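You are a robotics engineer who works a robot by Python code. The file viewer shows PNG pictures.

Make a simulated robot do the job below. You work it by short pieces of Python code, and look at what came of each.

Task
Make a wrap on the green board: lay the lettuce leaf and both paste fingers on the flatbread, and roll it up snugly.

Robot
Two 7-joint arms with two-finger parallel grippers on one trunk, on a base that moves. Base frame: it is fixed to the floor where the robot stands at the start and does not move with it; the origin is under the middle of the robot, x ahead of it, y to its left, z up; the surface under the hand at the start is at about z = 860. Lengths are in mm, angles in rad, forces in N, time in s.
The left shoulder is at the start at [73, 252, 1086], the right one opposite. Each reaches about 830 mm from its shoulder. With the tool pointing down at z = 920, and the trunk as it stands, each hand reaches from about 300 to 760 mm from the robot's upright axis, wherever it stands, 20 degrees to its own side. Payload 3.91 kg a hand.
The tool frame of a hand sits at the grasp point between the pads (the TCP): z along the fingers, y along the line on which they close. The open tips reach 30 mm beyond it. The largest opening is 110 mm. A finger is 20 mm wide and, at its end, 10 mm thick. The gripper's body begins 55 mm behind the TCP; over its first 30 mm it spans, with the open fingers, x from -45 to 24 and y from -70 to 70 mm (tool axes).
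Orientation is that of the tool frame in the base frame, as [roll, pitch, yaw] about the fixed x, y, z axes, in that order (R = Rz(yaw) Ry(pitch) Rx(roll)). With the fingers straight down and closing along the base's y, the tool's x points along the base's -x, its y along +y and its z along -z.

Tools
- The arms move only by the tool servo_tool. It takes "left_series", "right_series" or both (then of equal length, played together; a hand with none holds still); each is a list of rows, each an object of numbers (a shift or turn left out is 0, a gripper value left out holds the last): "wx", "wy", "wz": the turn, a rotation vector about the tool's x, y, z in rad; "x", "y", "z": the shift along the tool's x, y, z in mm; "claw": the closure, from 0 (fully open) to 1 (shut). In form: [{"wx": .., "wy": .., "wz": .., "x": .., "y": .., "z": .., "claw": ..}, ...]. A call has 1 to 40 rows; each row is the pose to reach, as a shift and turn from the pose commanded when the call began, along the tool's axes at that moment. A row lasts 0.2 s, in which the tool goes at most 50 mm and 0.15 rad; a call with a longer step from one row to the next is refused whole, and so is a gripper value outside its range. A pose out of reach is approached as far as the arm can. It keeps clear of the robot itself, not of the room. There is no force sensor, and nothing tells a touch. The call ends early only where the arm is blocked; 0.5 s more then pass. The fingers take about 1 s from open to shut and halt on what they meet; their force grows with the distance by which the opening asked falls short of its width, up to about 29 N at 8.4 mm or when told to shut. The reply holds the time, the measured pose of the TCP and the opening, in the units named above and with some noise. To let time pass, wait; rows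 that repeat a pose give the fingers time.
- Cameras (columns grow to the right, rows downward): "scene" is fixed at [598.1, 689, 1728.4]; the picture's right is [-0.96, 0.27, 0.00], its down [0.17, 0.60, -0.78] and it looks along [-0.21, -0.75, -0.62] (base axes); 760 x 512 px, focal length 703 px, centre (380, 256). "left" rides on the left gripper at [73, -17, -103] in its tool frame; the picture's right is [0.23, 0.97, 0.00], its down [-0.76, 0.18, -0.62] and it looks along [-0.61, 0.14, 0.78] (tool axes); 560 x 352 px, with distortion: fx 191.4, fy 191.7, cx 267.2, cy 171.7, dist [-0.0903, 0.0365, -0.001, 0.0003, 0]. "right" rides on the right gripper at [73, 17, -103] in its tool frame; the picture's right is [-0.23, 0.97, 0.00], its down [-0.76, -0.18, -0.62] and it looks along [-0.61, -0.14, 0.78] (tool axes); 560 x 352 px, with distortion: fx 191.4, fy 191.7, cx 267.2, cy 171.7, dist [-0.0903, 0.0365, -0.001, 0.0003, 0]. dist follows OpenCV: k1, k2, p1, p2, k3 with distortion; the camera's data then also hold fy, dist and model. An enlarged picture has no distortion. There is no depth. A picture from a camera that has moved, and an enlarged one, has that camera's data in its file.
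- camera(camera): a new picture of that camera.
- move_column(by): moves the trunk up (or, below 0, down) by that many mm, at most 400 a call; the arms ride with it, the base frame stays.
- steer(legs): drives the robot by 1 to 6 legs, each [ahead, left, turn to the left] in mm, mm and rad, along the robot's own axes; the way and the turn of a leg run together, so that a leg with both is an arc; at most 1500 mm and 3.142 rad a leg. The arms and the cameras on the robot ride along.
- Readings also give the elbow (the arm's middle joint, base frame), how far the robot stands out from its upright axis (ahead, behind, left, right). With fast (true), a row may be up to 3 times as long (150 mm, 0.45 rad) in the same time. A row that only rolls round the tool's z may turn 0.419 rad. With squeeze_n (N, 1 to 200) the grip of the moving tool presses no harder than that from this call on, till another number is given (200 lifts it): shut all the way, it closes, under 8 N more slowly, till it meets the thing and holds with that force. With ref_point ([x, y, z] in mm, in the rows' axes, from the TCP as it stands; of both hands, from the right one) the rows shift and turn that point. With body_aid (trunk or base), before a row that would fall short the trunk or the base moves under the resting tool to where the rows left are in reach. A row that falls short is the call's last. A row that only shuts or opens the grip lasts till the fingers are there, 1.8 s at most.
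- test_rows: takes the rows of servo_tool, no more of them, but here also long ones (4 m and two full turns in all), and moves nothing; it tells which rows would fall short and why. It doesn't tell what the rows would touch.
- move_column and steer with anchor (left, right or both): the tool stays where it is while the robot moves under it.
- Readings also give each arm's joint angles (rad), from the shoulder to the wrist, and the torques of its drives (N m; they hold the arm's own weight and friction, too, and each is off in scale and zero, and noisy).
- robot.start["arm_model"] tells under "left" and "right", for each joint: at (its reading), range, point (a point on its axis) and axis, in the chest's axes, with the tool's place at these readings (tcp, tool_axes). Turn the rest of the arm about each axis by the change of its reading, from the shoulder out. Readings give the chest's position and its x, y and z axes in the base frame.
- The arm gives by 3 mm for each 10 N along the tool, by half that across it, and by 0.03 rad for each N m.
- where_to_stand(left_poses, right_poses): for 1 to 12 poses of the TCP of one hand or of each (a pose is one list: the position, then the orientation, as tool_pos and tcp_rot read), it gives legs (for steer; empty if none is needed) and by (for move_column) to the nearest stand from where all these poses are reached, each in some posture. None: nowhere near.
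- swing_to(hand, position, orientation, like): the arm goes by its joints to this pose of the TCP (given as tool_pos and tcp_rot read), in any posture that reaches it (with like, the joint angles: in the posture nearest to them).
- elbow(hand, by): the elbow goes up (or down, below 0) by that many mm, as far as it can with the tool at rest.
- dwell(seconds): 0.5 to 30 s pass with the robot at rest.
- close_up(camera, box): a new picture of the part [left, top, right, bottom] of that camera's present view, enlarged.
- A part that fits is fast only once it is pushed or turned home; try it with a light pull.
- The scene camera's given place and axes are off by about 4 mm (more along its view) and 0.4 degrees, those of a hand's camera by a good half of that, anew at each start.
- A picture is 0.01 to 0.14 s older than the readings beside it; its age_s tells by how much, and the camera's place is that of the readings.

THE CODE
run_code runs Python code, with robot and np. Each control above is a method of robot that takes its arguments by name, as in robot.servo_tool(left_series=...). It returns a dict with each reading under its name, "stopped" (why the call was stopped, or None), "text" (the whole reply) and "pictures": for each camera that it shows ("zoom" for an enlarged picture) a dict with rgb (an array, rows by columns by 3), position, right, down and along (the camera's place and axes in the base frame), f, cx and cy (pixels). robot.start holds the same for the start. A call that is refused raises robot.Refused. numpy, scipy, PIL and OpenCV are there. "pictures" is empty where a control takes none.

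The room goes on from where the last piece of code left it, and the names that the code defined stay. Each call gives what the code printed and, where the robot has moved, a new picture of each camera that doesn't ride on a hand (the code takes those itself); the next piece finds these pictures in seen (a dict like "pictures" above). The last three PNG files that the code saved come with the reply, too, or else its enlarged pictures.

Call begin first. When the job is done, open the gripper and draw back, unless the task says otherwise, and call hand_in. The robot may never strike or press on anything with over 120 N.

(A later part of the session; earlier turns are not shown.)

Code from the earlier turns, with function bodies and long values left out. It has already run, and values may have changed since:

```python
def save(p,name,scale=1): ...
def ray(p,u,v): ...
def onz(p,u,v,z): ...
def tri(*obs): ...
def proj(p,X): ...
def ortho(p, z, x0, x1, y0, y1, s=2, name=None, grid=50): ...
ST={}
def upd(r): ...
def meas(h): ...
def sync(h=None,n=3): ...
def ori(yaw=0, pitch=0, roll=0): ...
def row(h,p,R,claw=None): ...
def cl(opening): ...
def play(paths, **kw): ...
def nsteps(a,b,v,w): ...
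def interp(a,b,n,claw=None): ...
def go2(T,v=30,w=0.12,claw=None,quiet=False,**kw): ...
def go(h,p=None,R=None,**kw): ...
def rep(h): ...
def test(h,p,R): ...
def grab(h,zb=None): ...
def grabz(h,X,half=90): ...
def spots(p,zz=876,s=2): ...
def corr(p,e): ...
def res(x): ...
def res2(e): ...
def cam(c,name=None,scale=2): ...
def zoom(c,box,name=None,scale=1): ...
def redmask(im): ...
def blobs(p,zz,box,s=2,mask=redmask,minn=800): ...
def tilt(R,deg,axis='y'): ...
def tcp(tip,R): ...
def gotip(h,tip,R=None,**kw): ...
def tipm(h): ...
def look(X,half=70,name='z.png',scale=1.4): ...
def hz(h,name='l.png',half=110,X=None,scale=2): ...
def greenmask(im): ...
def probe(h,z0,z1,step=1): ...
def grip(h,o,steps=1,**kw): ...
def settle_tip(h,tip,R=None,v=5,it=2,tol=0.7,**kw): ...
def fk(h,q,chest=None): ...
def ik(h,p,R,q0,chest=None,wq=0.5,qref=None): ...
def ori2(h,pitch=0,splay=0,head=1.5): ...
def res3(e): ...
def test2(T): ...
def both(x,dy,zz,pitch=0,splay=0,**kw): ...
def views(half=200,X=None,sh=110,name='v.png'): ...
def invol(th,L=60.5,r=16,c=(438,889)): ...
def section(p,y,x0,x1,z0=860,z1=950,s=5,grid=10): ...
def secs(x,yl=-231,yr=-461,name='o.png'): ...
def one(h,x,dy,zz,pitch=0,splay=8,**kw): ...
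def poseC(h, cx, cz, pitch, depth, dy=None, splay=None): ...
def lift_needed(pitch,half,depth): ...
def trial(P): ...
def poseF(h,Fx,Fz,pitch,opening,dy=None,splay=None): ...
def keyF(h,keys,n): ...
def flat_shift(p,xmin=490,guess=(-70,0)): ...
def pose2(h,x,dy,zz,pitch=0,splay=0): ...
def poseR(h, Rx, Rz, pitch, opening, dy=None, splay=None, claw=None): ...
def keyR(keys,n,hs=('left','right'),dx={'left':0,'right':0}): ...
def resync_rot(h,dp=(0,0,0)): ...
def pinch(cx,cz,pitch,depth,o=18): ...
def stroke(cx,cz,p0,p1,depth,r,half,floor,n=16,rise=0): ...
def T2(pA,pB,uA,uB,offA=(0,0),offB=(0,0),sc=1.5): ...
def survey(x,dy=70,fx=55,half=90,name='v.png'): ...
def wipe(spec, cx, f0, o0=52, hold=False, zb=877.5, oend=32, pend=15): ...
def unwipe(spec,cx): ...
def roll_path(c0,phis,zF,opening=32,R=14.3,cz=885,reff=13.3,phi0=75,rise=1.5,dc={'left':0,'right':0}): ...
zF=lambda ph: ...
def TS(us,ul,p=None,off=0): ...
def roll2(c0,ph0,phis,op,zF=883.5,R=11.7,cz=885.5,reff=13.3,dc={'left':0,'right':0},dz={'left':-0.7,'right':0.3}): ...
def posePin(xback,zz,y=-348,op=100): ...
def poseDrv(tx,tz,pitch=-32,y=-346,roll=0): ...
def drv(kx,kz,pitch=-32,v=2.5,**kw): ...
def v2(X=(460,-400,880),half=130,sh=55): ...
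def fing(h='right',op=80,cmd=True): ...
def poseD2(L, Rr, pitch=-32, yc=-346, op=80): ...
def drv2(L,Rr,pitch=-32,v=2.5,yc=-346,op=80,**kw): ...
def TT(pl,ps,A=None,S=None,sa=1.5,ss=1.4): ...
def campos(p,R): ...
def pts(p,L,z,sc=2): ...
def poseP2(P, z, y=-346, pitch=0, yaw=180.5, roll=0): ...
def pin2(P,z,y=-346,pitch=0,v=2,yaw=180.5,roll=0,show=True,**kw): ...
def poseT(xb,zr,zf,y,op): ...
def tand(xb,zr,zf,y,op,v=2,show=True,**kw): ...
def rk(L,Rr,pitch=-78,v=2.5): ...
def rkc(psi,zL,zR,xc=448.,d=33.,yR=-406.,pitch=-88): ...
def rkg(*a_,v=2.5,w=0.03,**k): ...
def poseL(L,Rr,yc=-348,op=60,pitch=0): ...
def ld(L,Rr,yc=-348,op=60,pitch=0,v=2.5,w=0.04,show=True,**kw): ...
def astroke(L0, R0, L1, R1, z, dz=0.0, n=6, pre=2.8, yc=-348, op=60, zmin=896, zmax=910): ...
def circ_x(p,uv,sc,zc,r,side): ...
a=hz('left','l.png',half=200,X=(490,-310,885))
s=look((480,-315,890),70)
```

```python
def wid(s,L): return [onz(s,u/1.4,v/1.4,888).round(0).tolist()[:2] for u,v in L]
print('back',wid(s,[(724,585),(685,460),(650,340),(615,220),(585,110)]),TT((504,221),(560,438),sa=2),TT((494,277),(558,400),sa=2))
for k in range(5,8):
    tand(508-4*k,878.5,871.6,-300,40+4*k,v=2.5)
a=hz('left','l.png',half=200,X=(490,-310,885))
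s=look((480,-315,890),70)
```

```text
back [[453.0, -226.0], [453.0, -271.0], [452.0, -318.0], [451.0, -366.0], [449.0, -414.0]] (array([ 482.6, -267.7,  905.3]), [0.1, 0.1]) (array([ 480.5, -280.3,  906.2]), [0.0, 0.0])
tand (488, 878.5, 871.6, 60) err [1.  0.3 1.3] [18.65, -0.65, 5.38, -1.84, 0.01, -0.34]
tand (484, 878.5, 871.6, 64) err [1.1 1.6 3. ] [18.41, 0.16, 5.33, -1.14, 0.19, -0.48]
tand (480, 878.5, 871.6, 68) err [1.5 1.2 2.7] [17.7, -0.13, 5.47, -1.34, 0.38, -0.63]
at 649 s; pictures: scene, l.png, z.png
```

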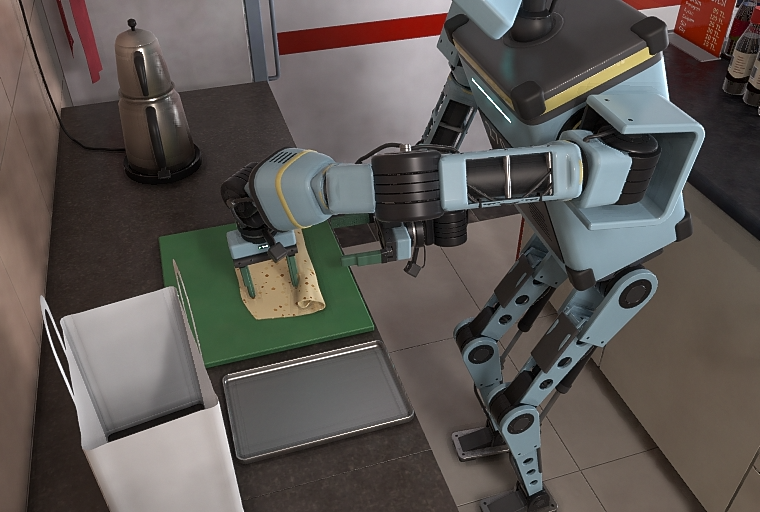

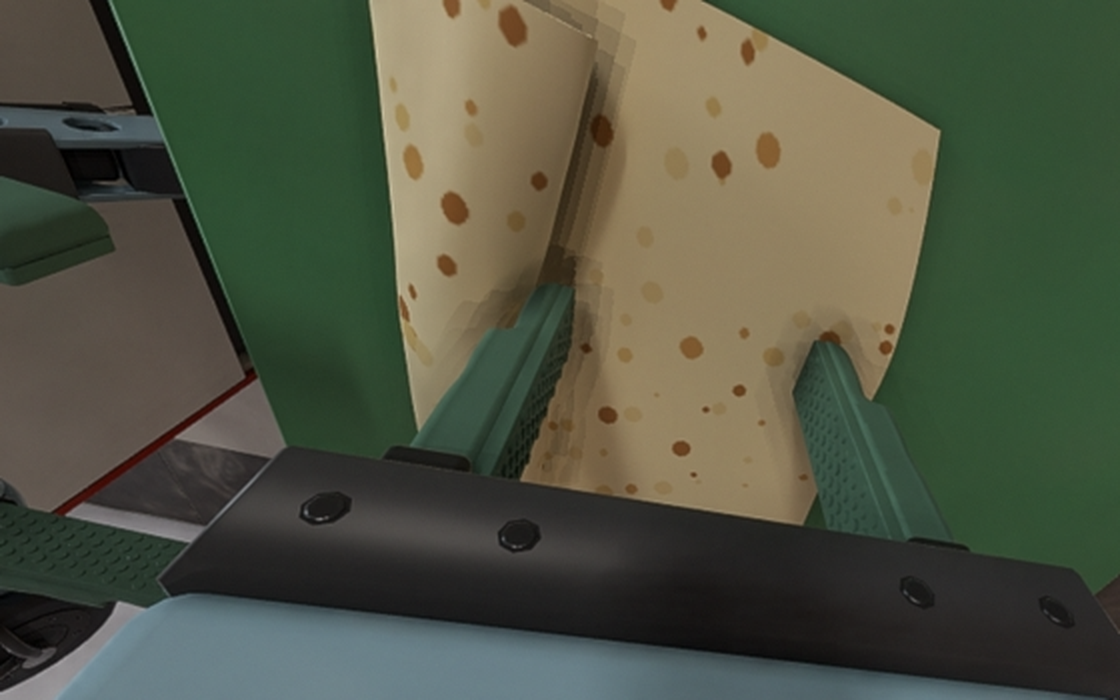

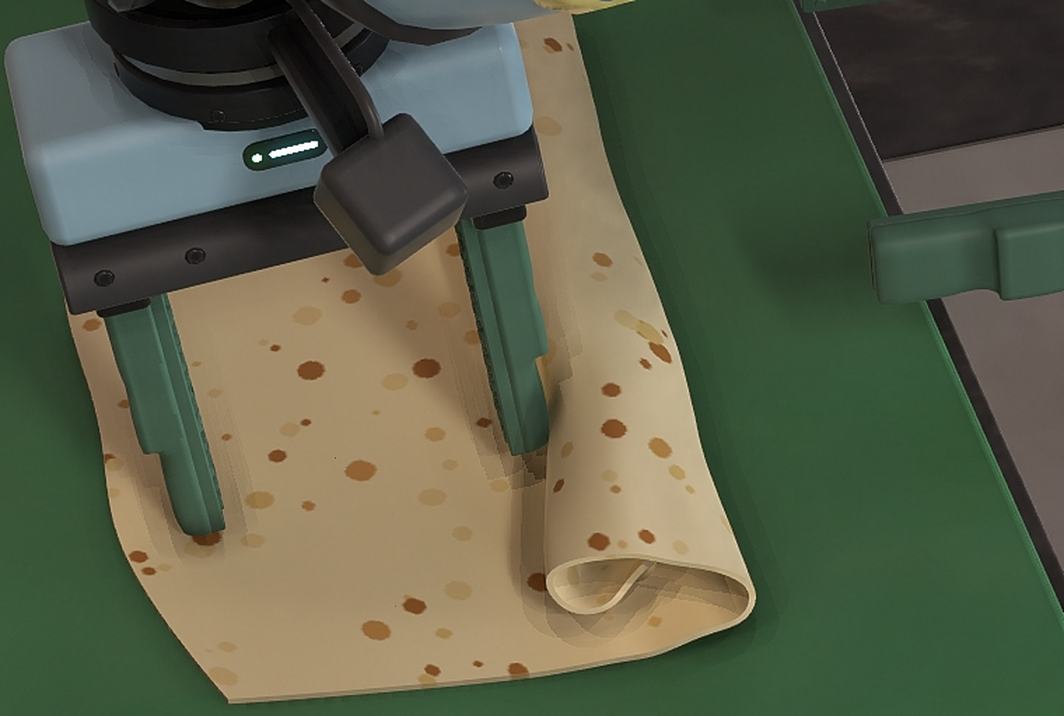

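```python
print('back',wid(s,[(755,600),(705,460),(672,330),(630,220),(597,110)]),TT((454,207),(613,428),sa=2),TT((447,265),(611,390),sa=2))
tand(476,878.5,871.6,-300,72,v=2.5)
robot.dwell(seconds=1.5)
s1=look((480,-315,890),70,name='z0.png')
tand(484,880,877,-300,72,v=2,show=False)
tand(500,900,896,-300,40,v=5,show=False)
tand(503,900,896,-385,40,v=10,show=False)
a=hz('left','l.png',half=200,X=(480,-370,885))
s=look((480,-345,890),80)
```

```text
back [[448.0, -219.0], [448.0, -270.0], [446.0, -320.0], [447.0, -365.0], [446.0, -413.0]] (array([ 470. , -266.6,  906.2]), [0.1, 0.1]) (array([ 467.8, -279.8,  906.6]), [0.1, 0.1])
tand (476, 878.5, 871.6, 72) err [0.9 1.3 2. ] [17.91, -0.12, 5.69, -0.98, 0.26, -0.43]
at 656 s; pictures: scene, z0.png, l.png, z.png
```

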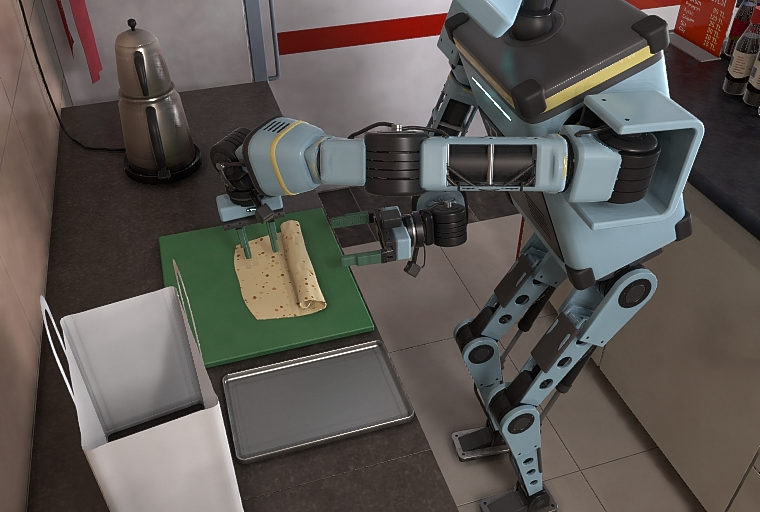

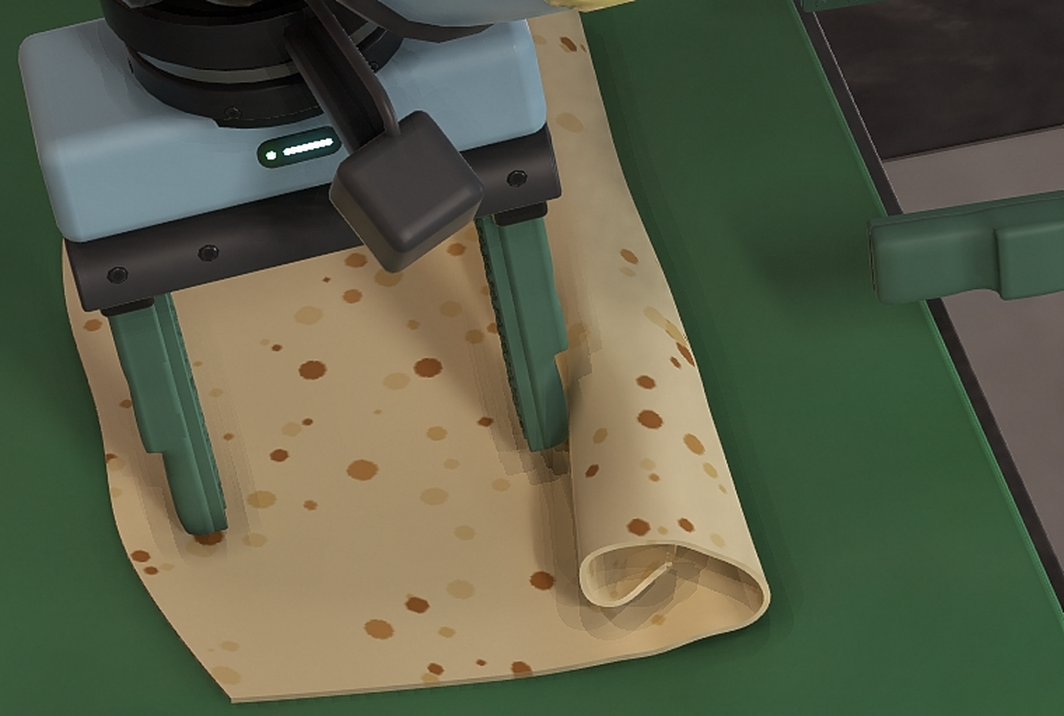

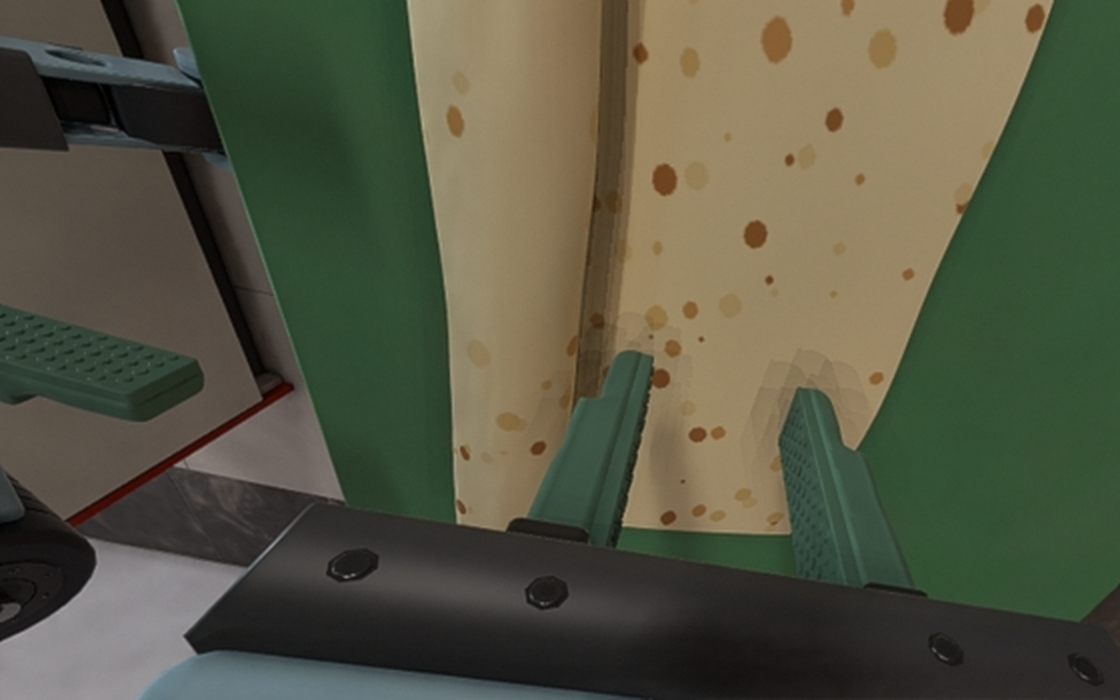

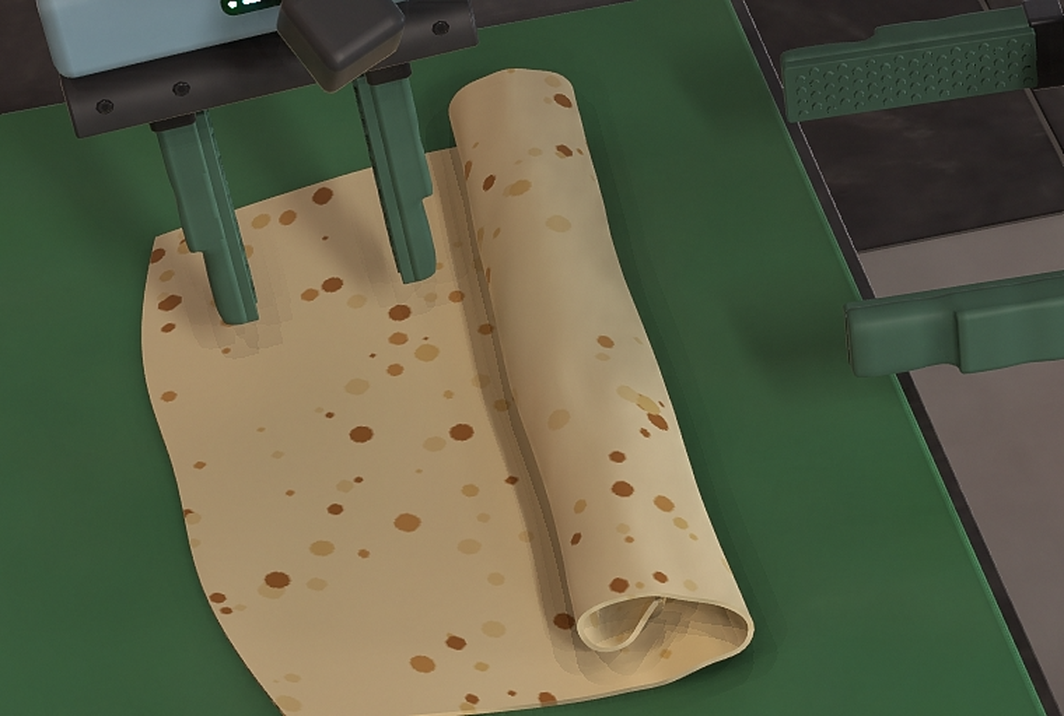

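```python
print('back',wid(s,[(753,630),(712,510),(680,420),(650,340),(620,260),(595,170),(575,90)]))
print('front',wid(s,[(577,625),(562,540),(535,460),(505,380),(485,280),(465,190),(450,110)]))
print('left cam front',pts(a,[(601,0),(596,200),(572,400)],888),'back',pts(a,[(408,0),(432,200),(450,330),(456,520)],892))
tand(490,884,877.5,-388,40,v=4,show=False)
tand(490,878.5,871.8,-388,40,v=1.5)
for k in range(1,5):
    tand(490-4*k,878.5,871.6,-388,40+4*k,v=2.5)
a=hz('left','l.png',half=200,X=(480,-370,885))
s=look((480,-345,890),80)
```

```text
back [[446.0, -220.0], [446.0, -271.0], [446.0, -311.0], [447.0, -348.0], [448.0, -387.0], [446.0, -432.0], [444.0, -474.0]]
front [[490.0, -236.0], [487.0, -270.0], [488.0, -305.0], [490.0, -342.0], [487.0, -389.0], [485.0, -434.0], [482.0, -475.0]]
left cam front [[488.0, -305.0], [490.0, -343.0], [486.0, -405.0]] back [[449.0, -314.0], [449.0, -353.0], [450.0, -388.0], [444.0, -470.0]]
tand (490, 878.5, 871.8, 40) err [1.8 1.4 2.3] [19.02, -0.62, 4.59, -2.45, -0.19, 0.09]
tand (486, 878.5, 871.6, 44) err [1.1 1.6 3. ] [18.55, -0.4, 4.88, -1.8, 0.18, -0.55]
tand (482, 878.5, 871.6, 48) err [2.7 0.4 2.2] [18.25, -1.36, 5.11, -2.41, 0.19, -0.11]
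tand (478, 878.5, 871.6, 52) err [1.6 1.2 2.7] [18.86, -0.56, 4.96, -2.03, 0.14, -0.38]
tand (474, 878.5, 871.6, 56) err [1.3 0.9 2.9] [18.38, -0.46, 5.08, -2.01, 0.31, -0.34]
at 662 s; pictures: scene, l.png, z.png
```

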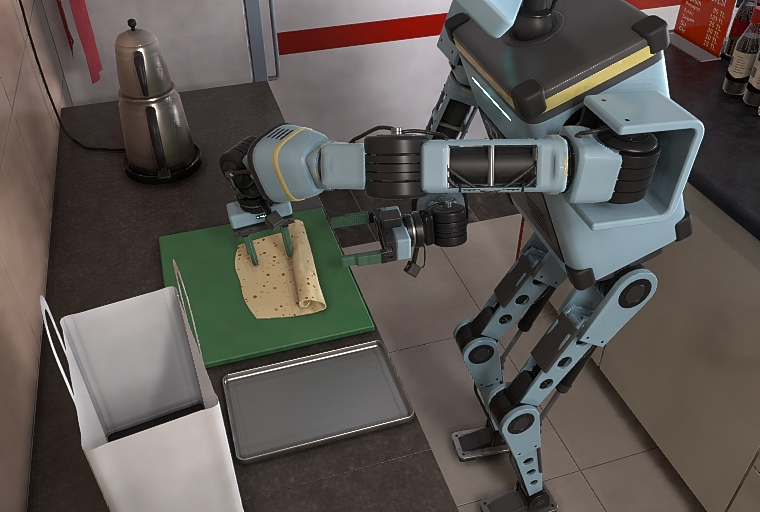

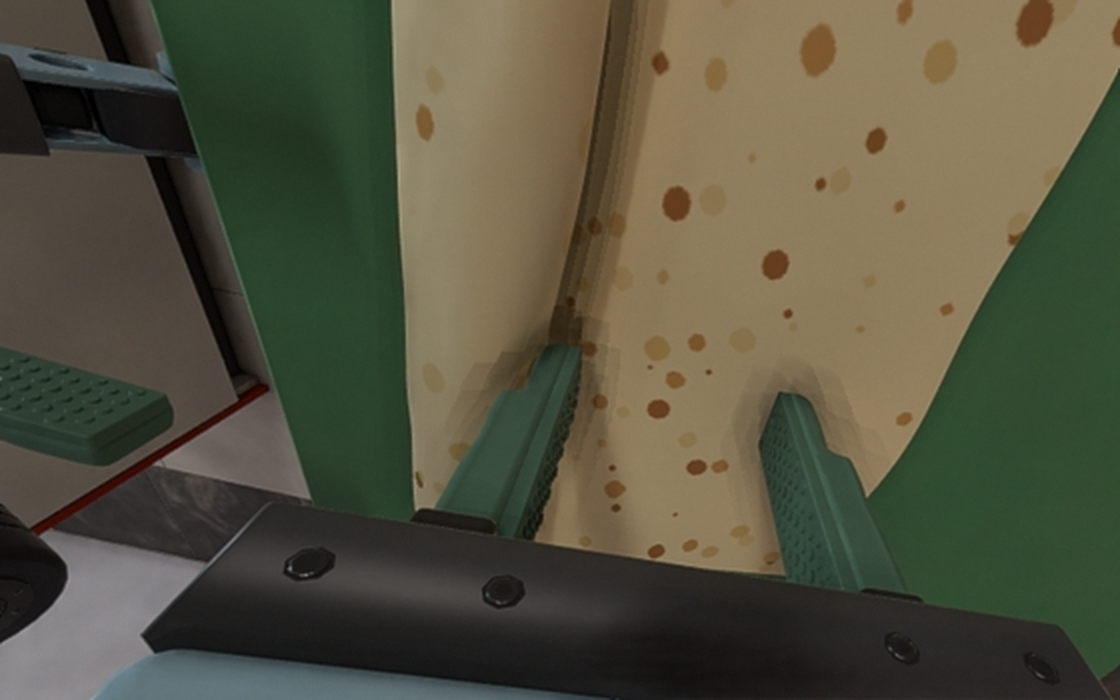

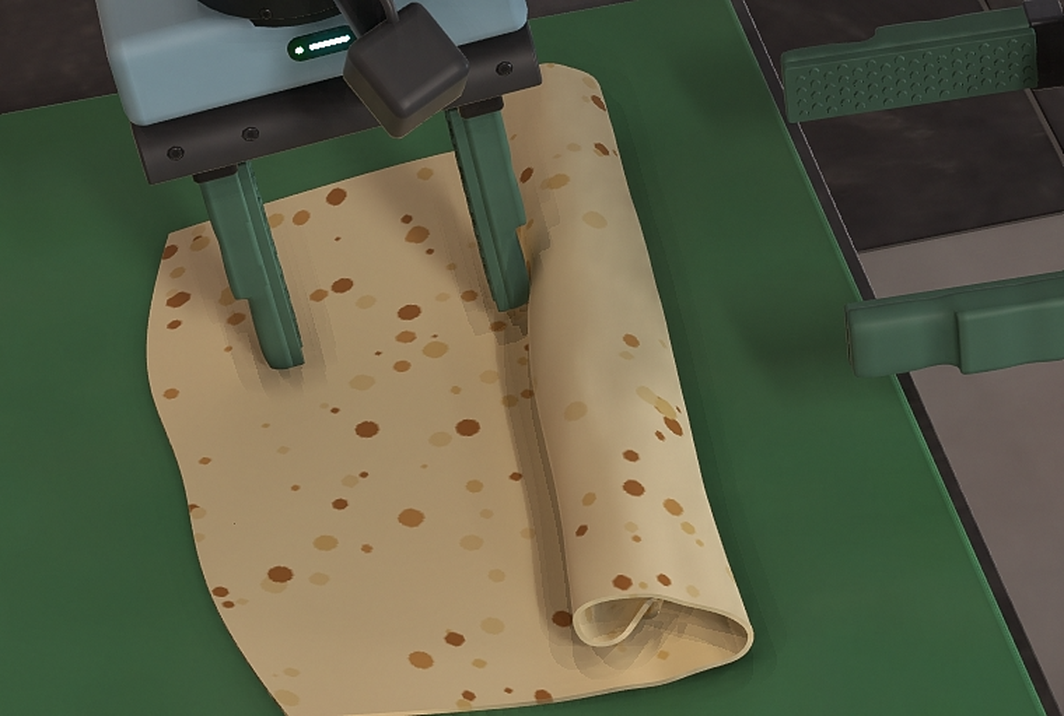

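```python
robot.dwell(seconds=1)
tand(482,880,877,-388,56,v=2,show=False)
tand(495,915,912,-370,60,v=6,show=False)
ld((490,925),(490,925),v=8,w=0.09,claw=cl(70),op=70,show=False)
ld((470,920),(470,920),v=6,op=70,show=False)
def roll_meas(p,ys=(-250,-275,-300,-325,-350,-375,-400,-425,-450),zc=888):
    # back outline from the scene picture: first bread pixel going forward from the green board
    out=[]
    for y in ys:
        xs=np.arange(400,640,0.5); uv=proj(p,np.stack([xs,np.full_like(xs,y),np.full_like(xs,zc)],1))
        ok=(uv[:,0]>1)&(uv[:,0]<p['rgb'].shape[1]-2)&(uv[:,1]>1)&(uv[:,1]<p['rgb'].shape[0]-2)
        c=p['rgb'][uv[ok,1].astype(int),uv[ok,0].astype(int)].astype(float)
        br=(c[:,0]>c[:,1]*0.98)&(c[:,0]>70)
        k=np.argmax(np.convolve(br,np.ones(6),'valid')==6) if br.any() else None
        out.append(None if k is None else float(xs[ok][k]))
    return dict(zip(ys,out))
a=hz('left','l.png',half=200,X=(480,-346,885))
s=look((480,-345,890),80); print(roll_meas(s))
```

```text
{-250: 446.5, -275: 446.0, -300: 444.5, -325: 443.0, -350: 442.0, -375: 441.0, -400: 439.5, -425: 437.5, -450: 474.5}
at 671 s; pictures: scene, l.png, z.png
```

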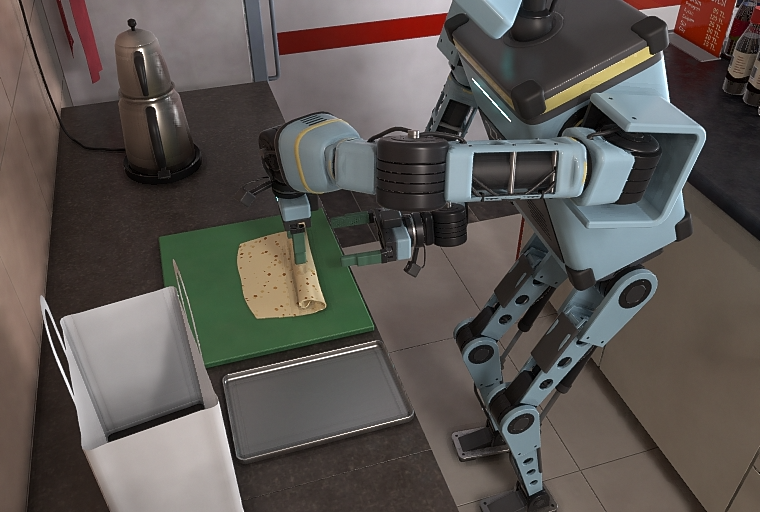

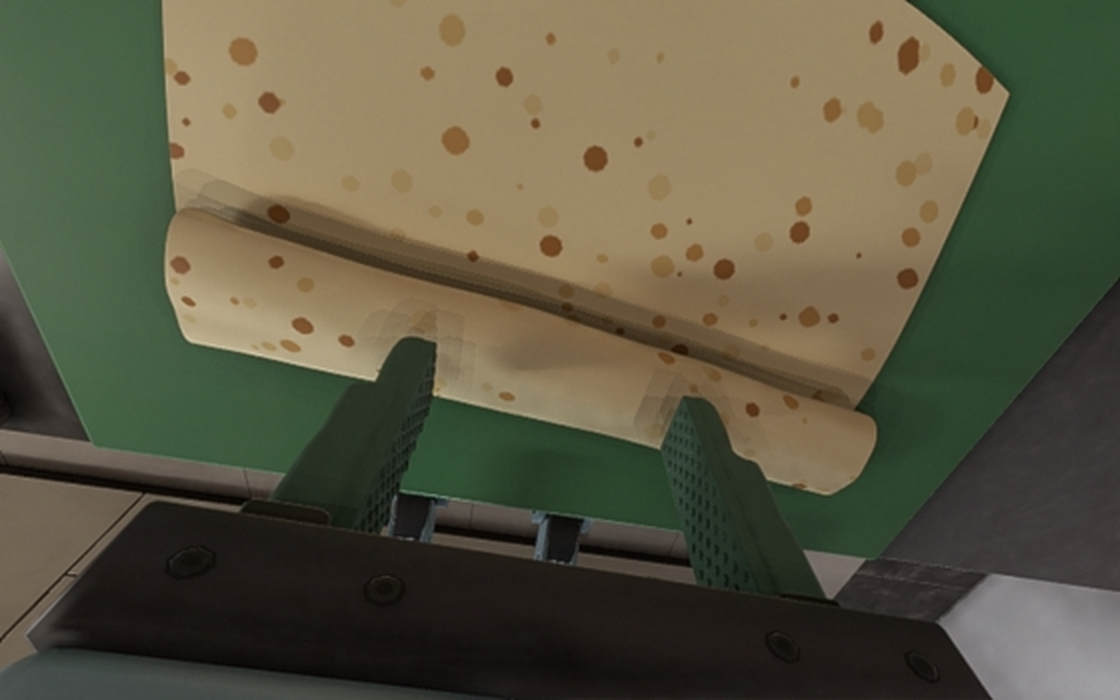

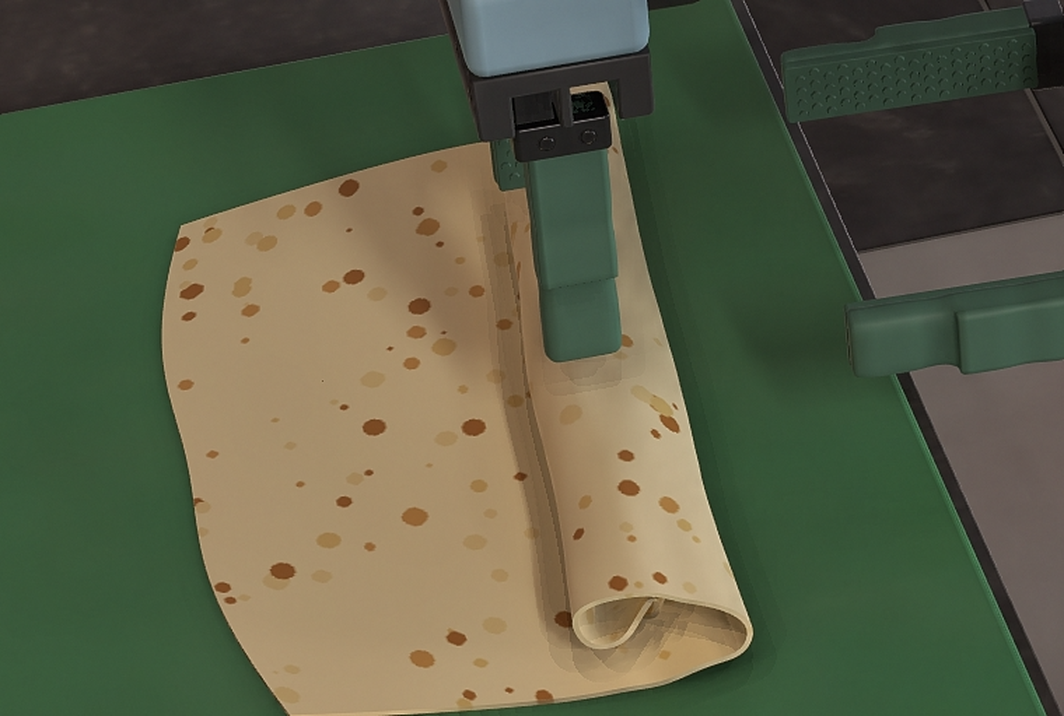

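```python
print('front',pts(a,[(200,210),(380,268),(560,315),(700,362),(850,408)],881))
def land(xl,xr,z0=908,op=70,yc=-346,pre=2.6,zmin=895,dz=0):
    ld((xl,z0+6),(xr,z0+6),yc=yc,op=op,v=6,show=False)
    ld((xl,z0),(xr,z0),yc=yc,op=op,v=3,show=False)
    t0=ST['left_joint torques']; t0=t0[0]+t0[2]; z=z0
    while z>zmin:
        z-=1.5
        ld((xl,z-dz/2),(xr,z+dz/2),yc=yc,op=op,v=2,show=False)
        t=ST['left_joint torques']; zm=tipm('left')[2]; print('land z %.1f meas %.1f dT %.1f'%(z,zm,t0-t[0]-t[2]))
        if t0-t[0]-t[2]>3.3: break
    return z
z=land(451,445.5)
z=astroke(451,445.5,503,501,z,0,n=9,op=70,yc=-346)
a=hz('left','l.png',half=200,X=(495,-346,885))
s=look((495,-345,890),80); print(roll_meas(s))
```

```text
front [[489.0, -231.0], [483.0, -284.0], [481.0, -345.0], [474.0, -400.0], [468.0, -466.0]]
land z 906.5 meas 906.6 dT 0.9
land z 905.0 meas 905.3 dT 1.1
land z 903.5 meas 904.2 dT 1.1
land z 902.0 meas 902.7 dT 0.6
land z 900.5 meas 901.8 dT 0.8
land z 899.0 meas 900.1 dT 2.6
land z 897.5 meas 899.4 dT 4.5
(457, 452) z cmd 897.5 meas 898.7 16.54 6.57 [-0.07, -0.21]
(463, 458) z cmd 896.5 meas 900.0 16.48 5.62 [-0.22, -0.09]
(468, 464) z cmd 896.9 meas 900.2 16.24 6.44 [-0.12, -0.11]
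(474, 470) z cmd 897.2 meas 901.1 17.42 6.8 [-0.15, -0.19]
(480, 476) z cmd 897.9 meas 901.4 17.32 6.52 [-0.12, -0.11]
(486, 482) z cmd 898.3 meas 900.5 17.52 6.49 [-0.38, -0.03]
(491, 489) z cmd 897.9 meas 900.3 18.08 6.82 [-0.43, 0.16]
(497, 495) z cmd 897.7 meas 899.9 17.87 6.13 [-0.57, 0.51]
(503, 501) z cmd 897.3 meas 900.0 18.11 5.95 [-0.65, 0.26]
{-250: 478.5, -275: 477.5, -300: 476.5, -325: 475.5, -350: 475.0, -375: 475.0, -400: 474.5, -425: 479.0, -450: 516.0}
at 685 s; pictures: scene, l.png, z.png
```

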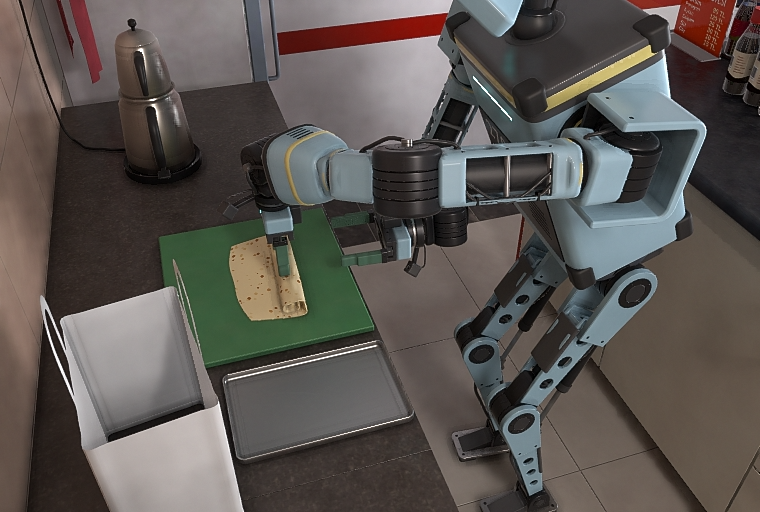

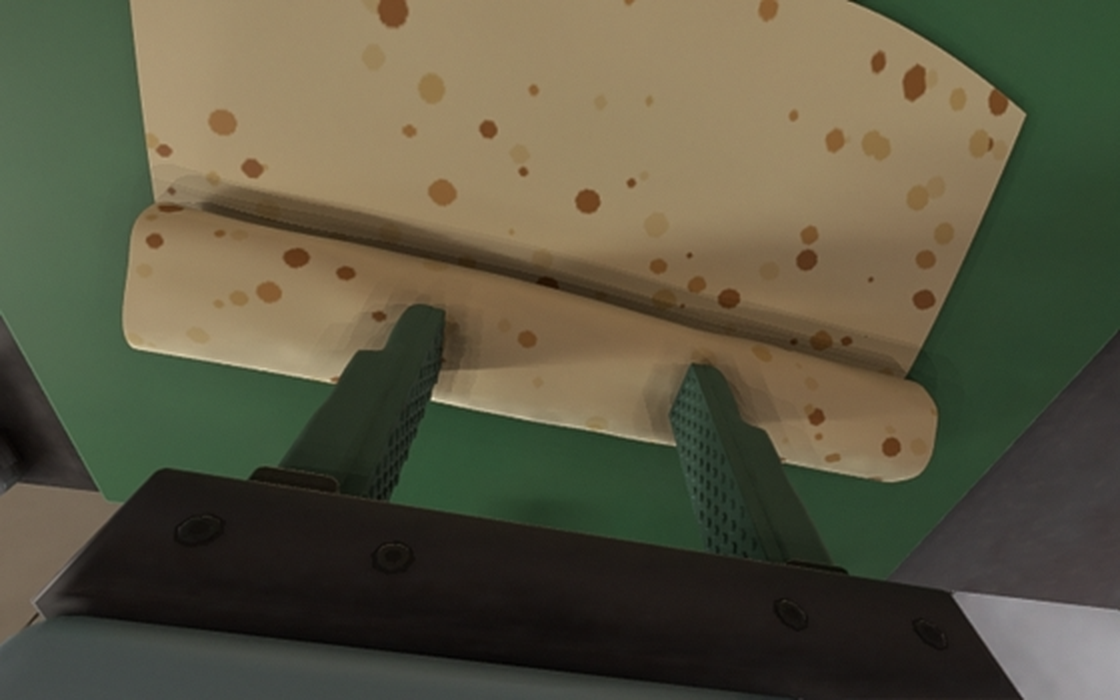

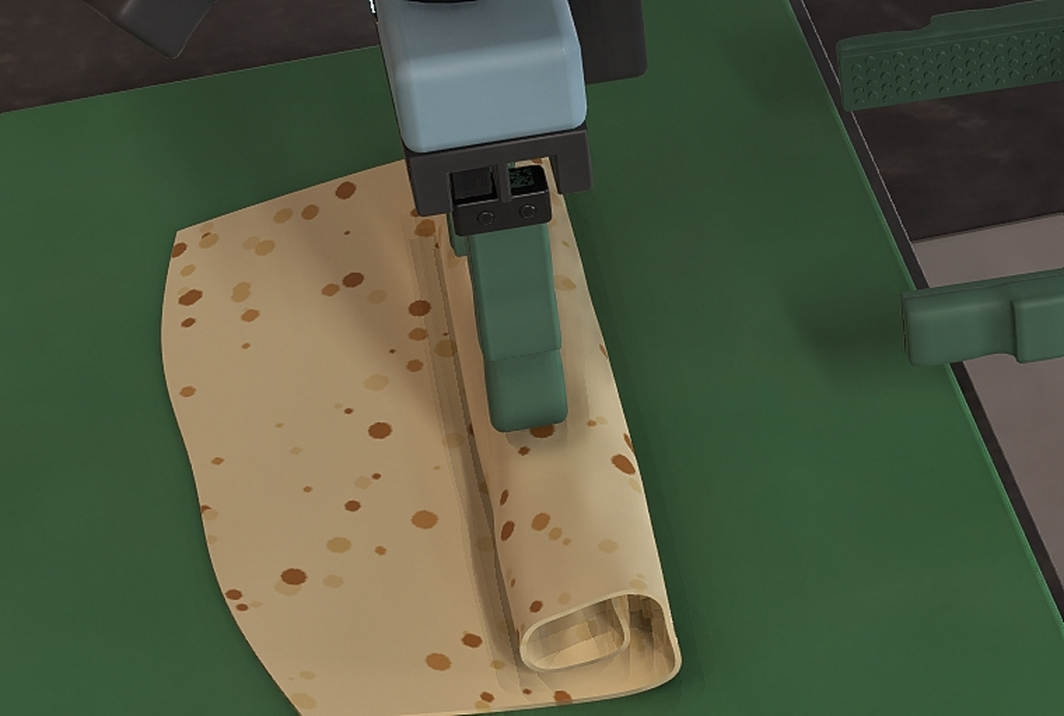

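```python
print('front',pts(a,[(170,203),(380,250),(560,292),(700,328),(900,376)],881))
ld((503,903),(501,903),v=1.5,op=70,yc=-346,show=False)
ld((503,920),(501,920),v=4,op=70,yc=-346,show=False)
robot.dwell(seconds=1)
a=hz('left','l.png',half=200,X=(505,-346,885))
s=look((495,-345,890),80); print(roll_meas(s))
```

```text
front [[518.0, -230.0], [516.0, -287.0], [514.0, -342.0], [511.0, -389.0], [508.0, -465.0]]
{-250: 462.0, -275: 462.5, -300: 462.5, -325: 461.5, -350: 461.0, -375: 462.0, -400: 462.0, -425: 461.5, -450: 461.0}
at 689 s; pictures: scene, l.png, z.png
```

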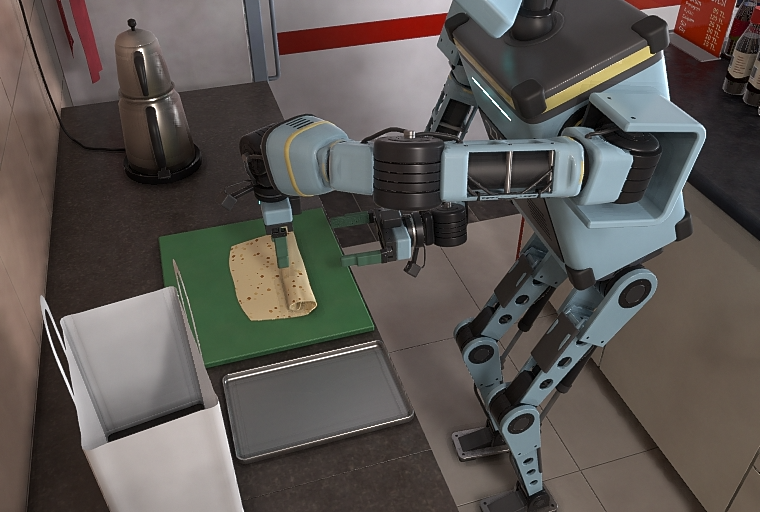

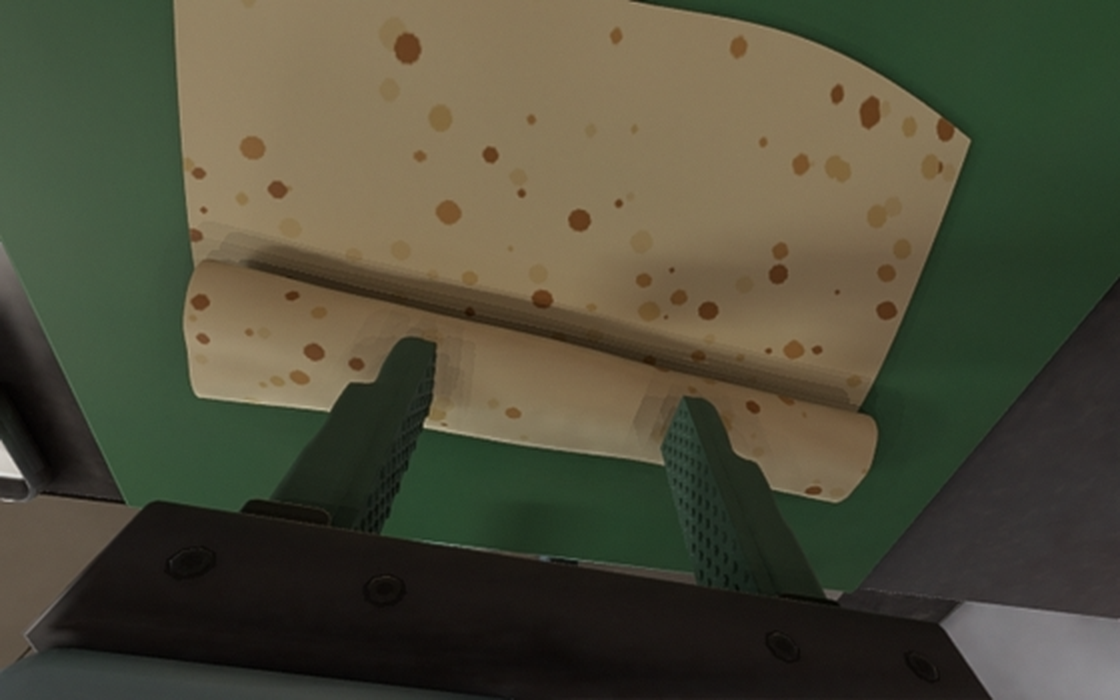

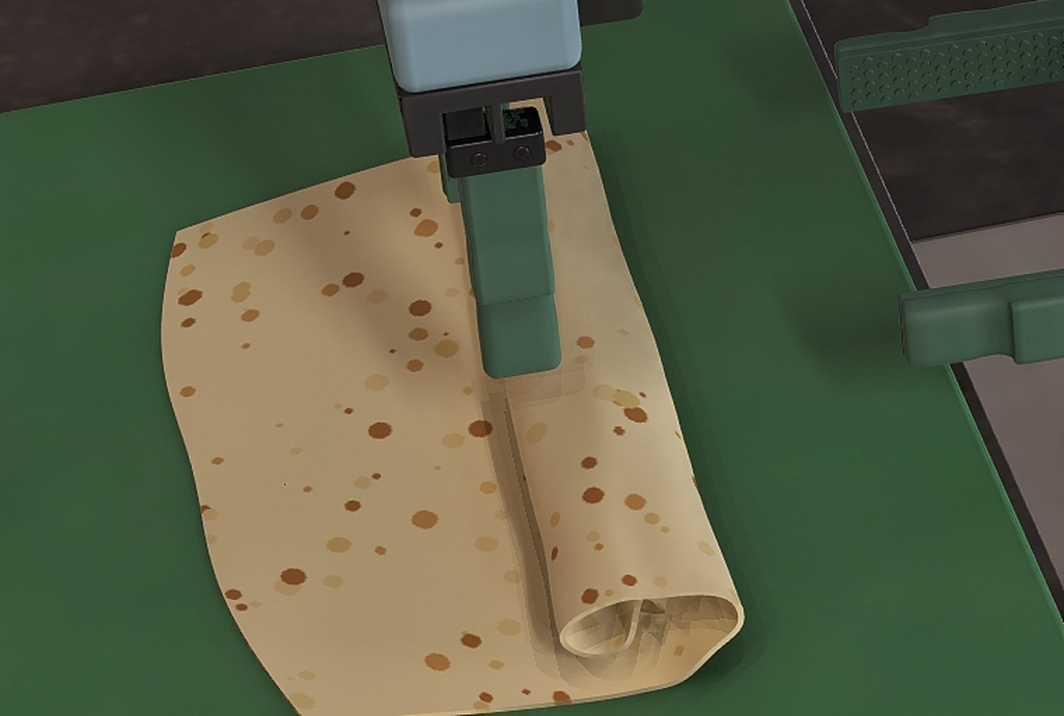

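```python
print('front',pts(a,[(220,260),(400,306),(600,352),(850,408)],881))
print('far edge',pts(a,[(640,0),(760,22),(860,65),(970,140)],875),[onz(s,u/1.4,v/1.4,875).round(0).tolist()[:2] for u,v in [(177,231),(161,340),(185,440),(210,560),(295,710)]])
for x in (480,520,560,590,620):
    print(x,[ (pt,test2({'left':poseL((x,902),(x,902),-346,70,pt)})[:22]) for pt in (0,12,20)], test2({'right':poseD2((x,900),(x,900),-60,op=110)})[:22])
print({k:v for k,v in ST.items() if 'stand' in k or 'base' in k or 'chest' in k})
```

```text
front [[509.0, -232.0], [505.0, -289.0], [502.0, -361.0], [498.0, -464.0]]
far edge [[595.0, -348.0], [598.0, -380.0], [595.0, -411.0], [586.0, -453.0]] [[585.0, -455.0], [596.0, -404.0], [594.0, -357.0], [594.0, -305.0], [580.0, -239.0]]
480 [(0, 'every row is in reach'), (12, 'every row is in reach'), (20, 'every row is in reach')] every row is in reach
520 [(0, 'every row is in reach'), (12, 'every row is in reach'), (20, 'every row is in reach')] every row is in reach
560 [(0, 'every row is in reach'), (12, 'left hand would fall s'), (20, 'left hand would fall s')] every row is in reach
590 [(0, 'every row is in reach'), (12, 'left hand would fall s'), (20, 'left hand would fall s')] right hand would fall 
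620 [(0, 'left hand would fall s'), (12, 'left hand would fall s'), (20, 'left hand would fall s')] right hand would fall 
{'stands out': [649.0, 280.0, 327.0, 350.0], 'chest position': [-9.7, -345.3, 1182.1], 'chest axes': [[0.9221, 0.0001, -0.387], [-0.0001, 1.0, 0.0], [0.387, 0.0, 0.9221]]}
at 689 s; pictures: scene
```

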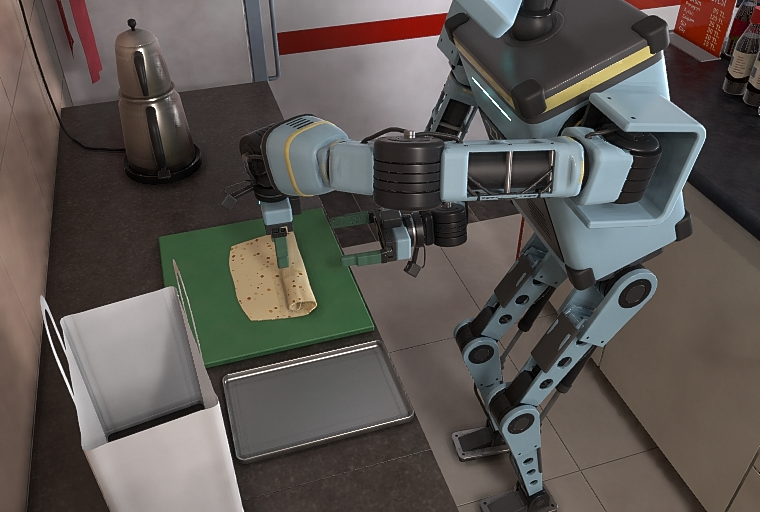

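```python
drv2((380,935),(380,935),pitch=-70,v=8,op=110)
drv2((350,945),(350,945),pitch=-60,v=8,op=110)
pin2(509,915,-346,0,v=6,claw=cl(82),show=False,yaw=178.3)
pin2(507.5,882,-346,0,v=4,show=False,yaw=178.3)
pin2(507.5,872.4,-346,0,v=1.5,yaw=178.3)
pin2(495,872.4,-346,0,v=2,yaw=178.3)
s=look((480,-345,890),80); print(roll_meas(s))
a=hz('left','l.png',half=200,X=(490,-346,885))
```

```text
(380, 935) (380, 935) err [ 0.9 -1.5 -2.3] meas [[381.4, -287.7, 932.8], [380.5, -407.7, 932.9]]
(350, 945) (350, 945) err [ 1.   1.6 -1.2] meas [[351.3, -284.5, 944.0], [350.8, -404.5, 943.8]]
pin (507.5, 872.4) err [0.9 1.6 0.3] [18.34, -1.06, 6.72, -1.41, -0.14, 0.04]
pin (495, 872.4) err [ 1.9 -0.   1.7] [18.33, -0.25, 6.21, -1.09, 0.24, -0.35]
{-250: 451.5, -275: 452.0, -300: 452.0, -325: 451.5, -350: 450.5, -375: 451.5, -400: 452.0, -425: 452.0, -450: 400.0}
at 700 s; pictures: scene, z.png, l.png
```

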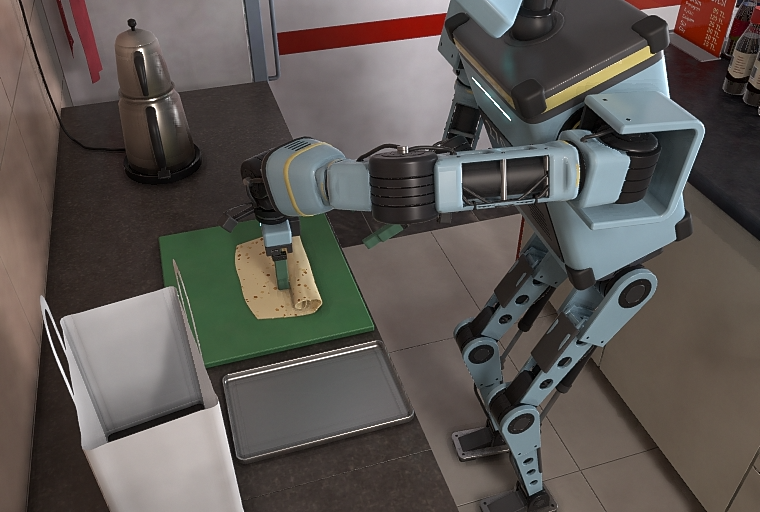

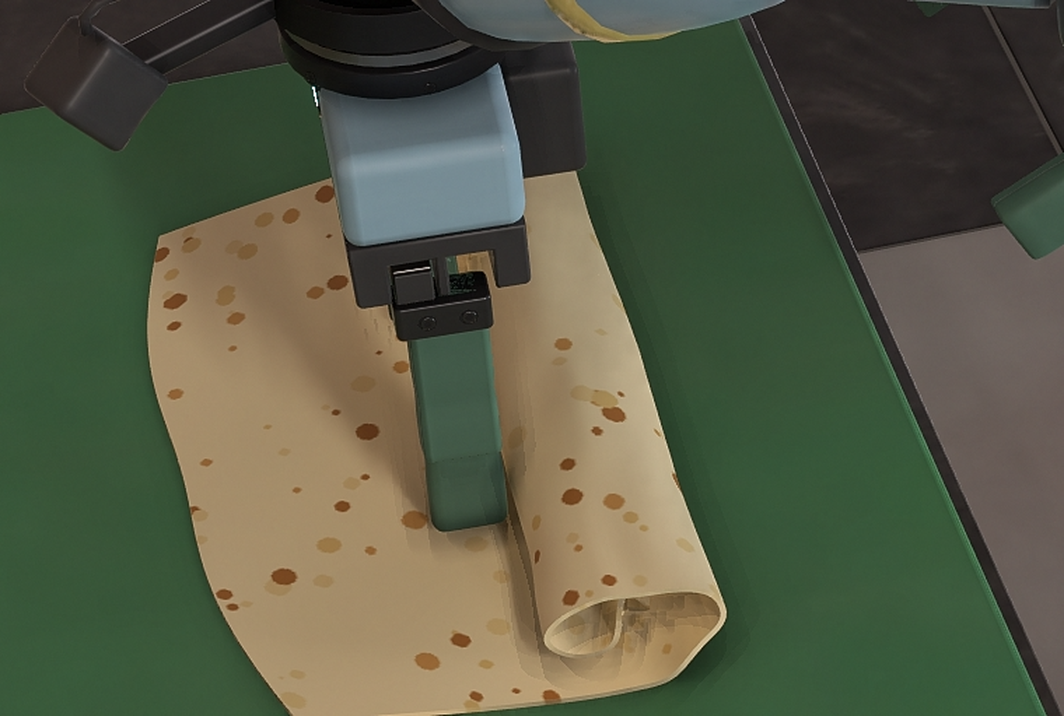

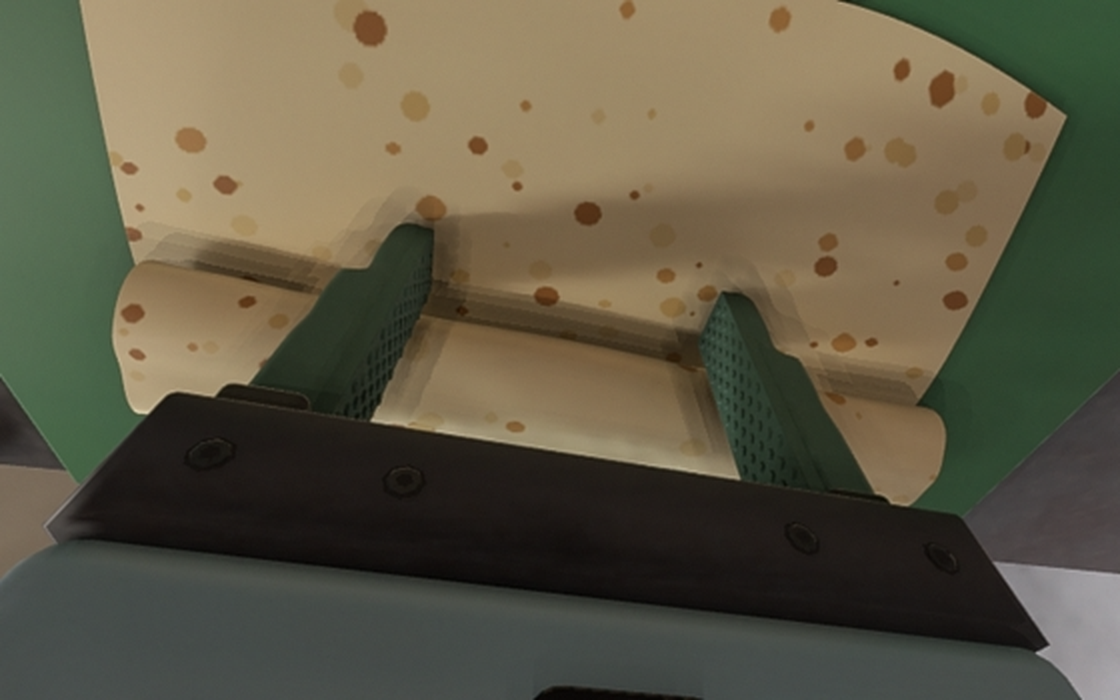

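```python
print(meas('left'), meas('right'))
```

```text
(array([ 506.9, -346.3,  904.1]), array([[ 1.  , -0.03, -0.  ],
       [-0.03, -1.  , -0.  ],
       [-0.  ,  0.  , -1.  ]])) (array([ 330. , -344.5,  967.4]), array([[-0.5 ,  0.  ,  0.87],
       [ 0.  ,  1.  , -0.  ],
       [-0.87,  0.  , -0.5 ]]))
at 700 s; pictures: none, as the robot has not moved
```

```python
pin2(474,872.4,-346,0,v=2,yaw=178.3)
s=look((480,-346,885),half=110); print(roll_meas(s))
```

```text
pin (474, 872.4) err [2.1 1.  2.4] [18.0, 0.31, 7.2, -0.91, 0.19, -0.14]
{-250: 430.0, -275: 431.0, -300: 431.0, -325: 431.0, -350: 430.5, -375: 431.5, -400: 433.0, -425: 433.0, -450: 499.5}
at 702 s; pictures: scene, z.png
```

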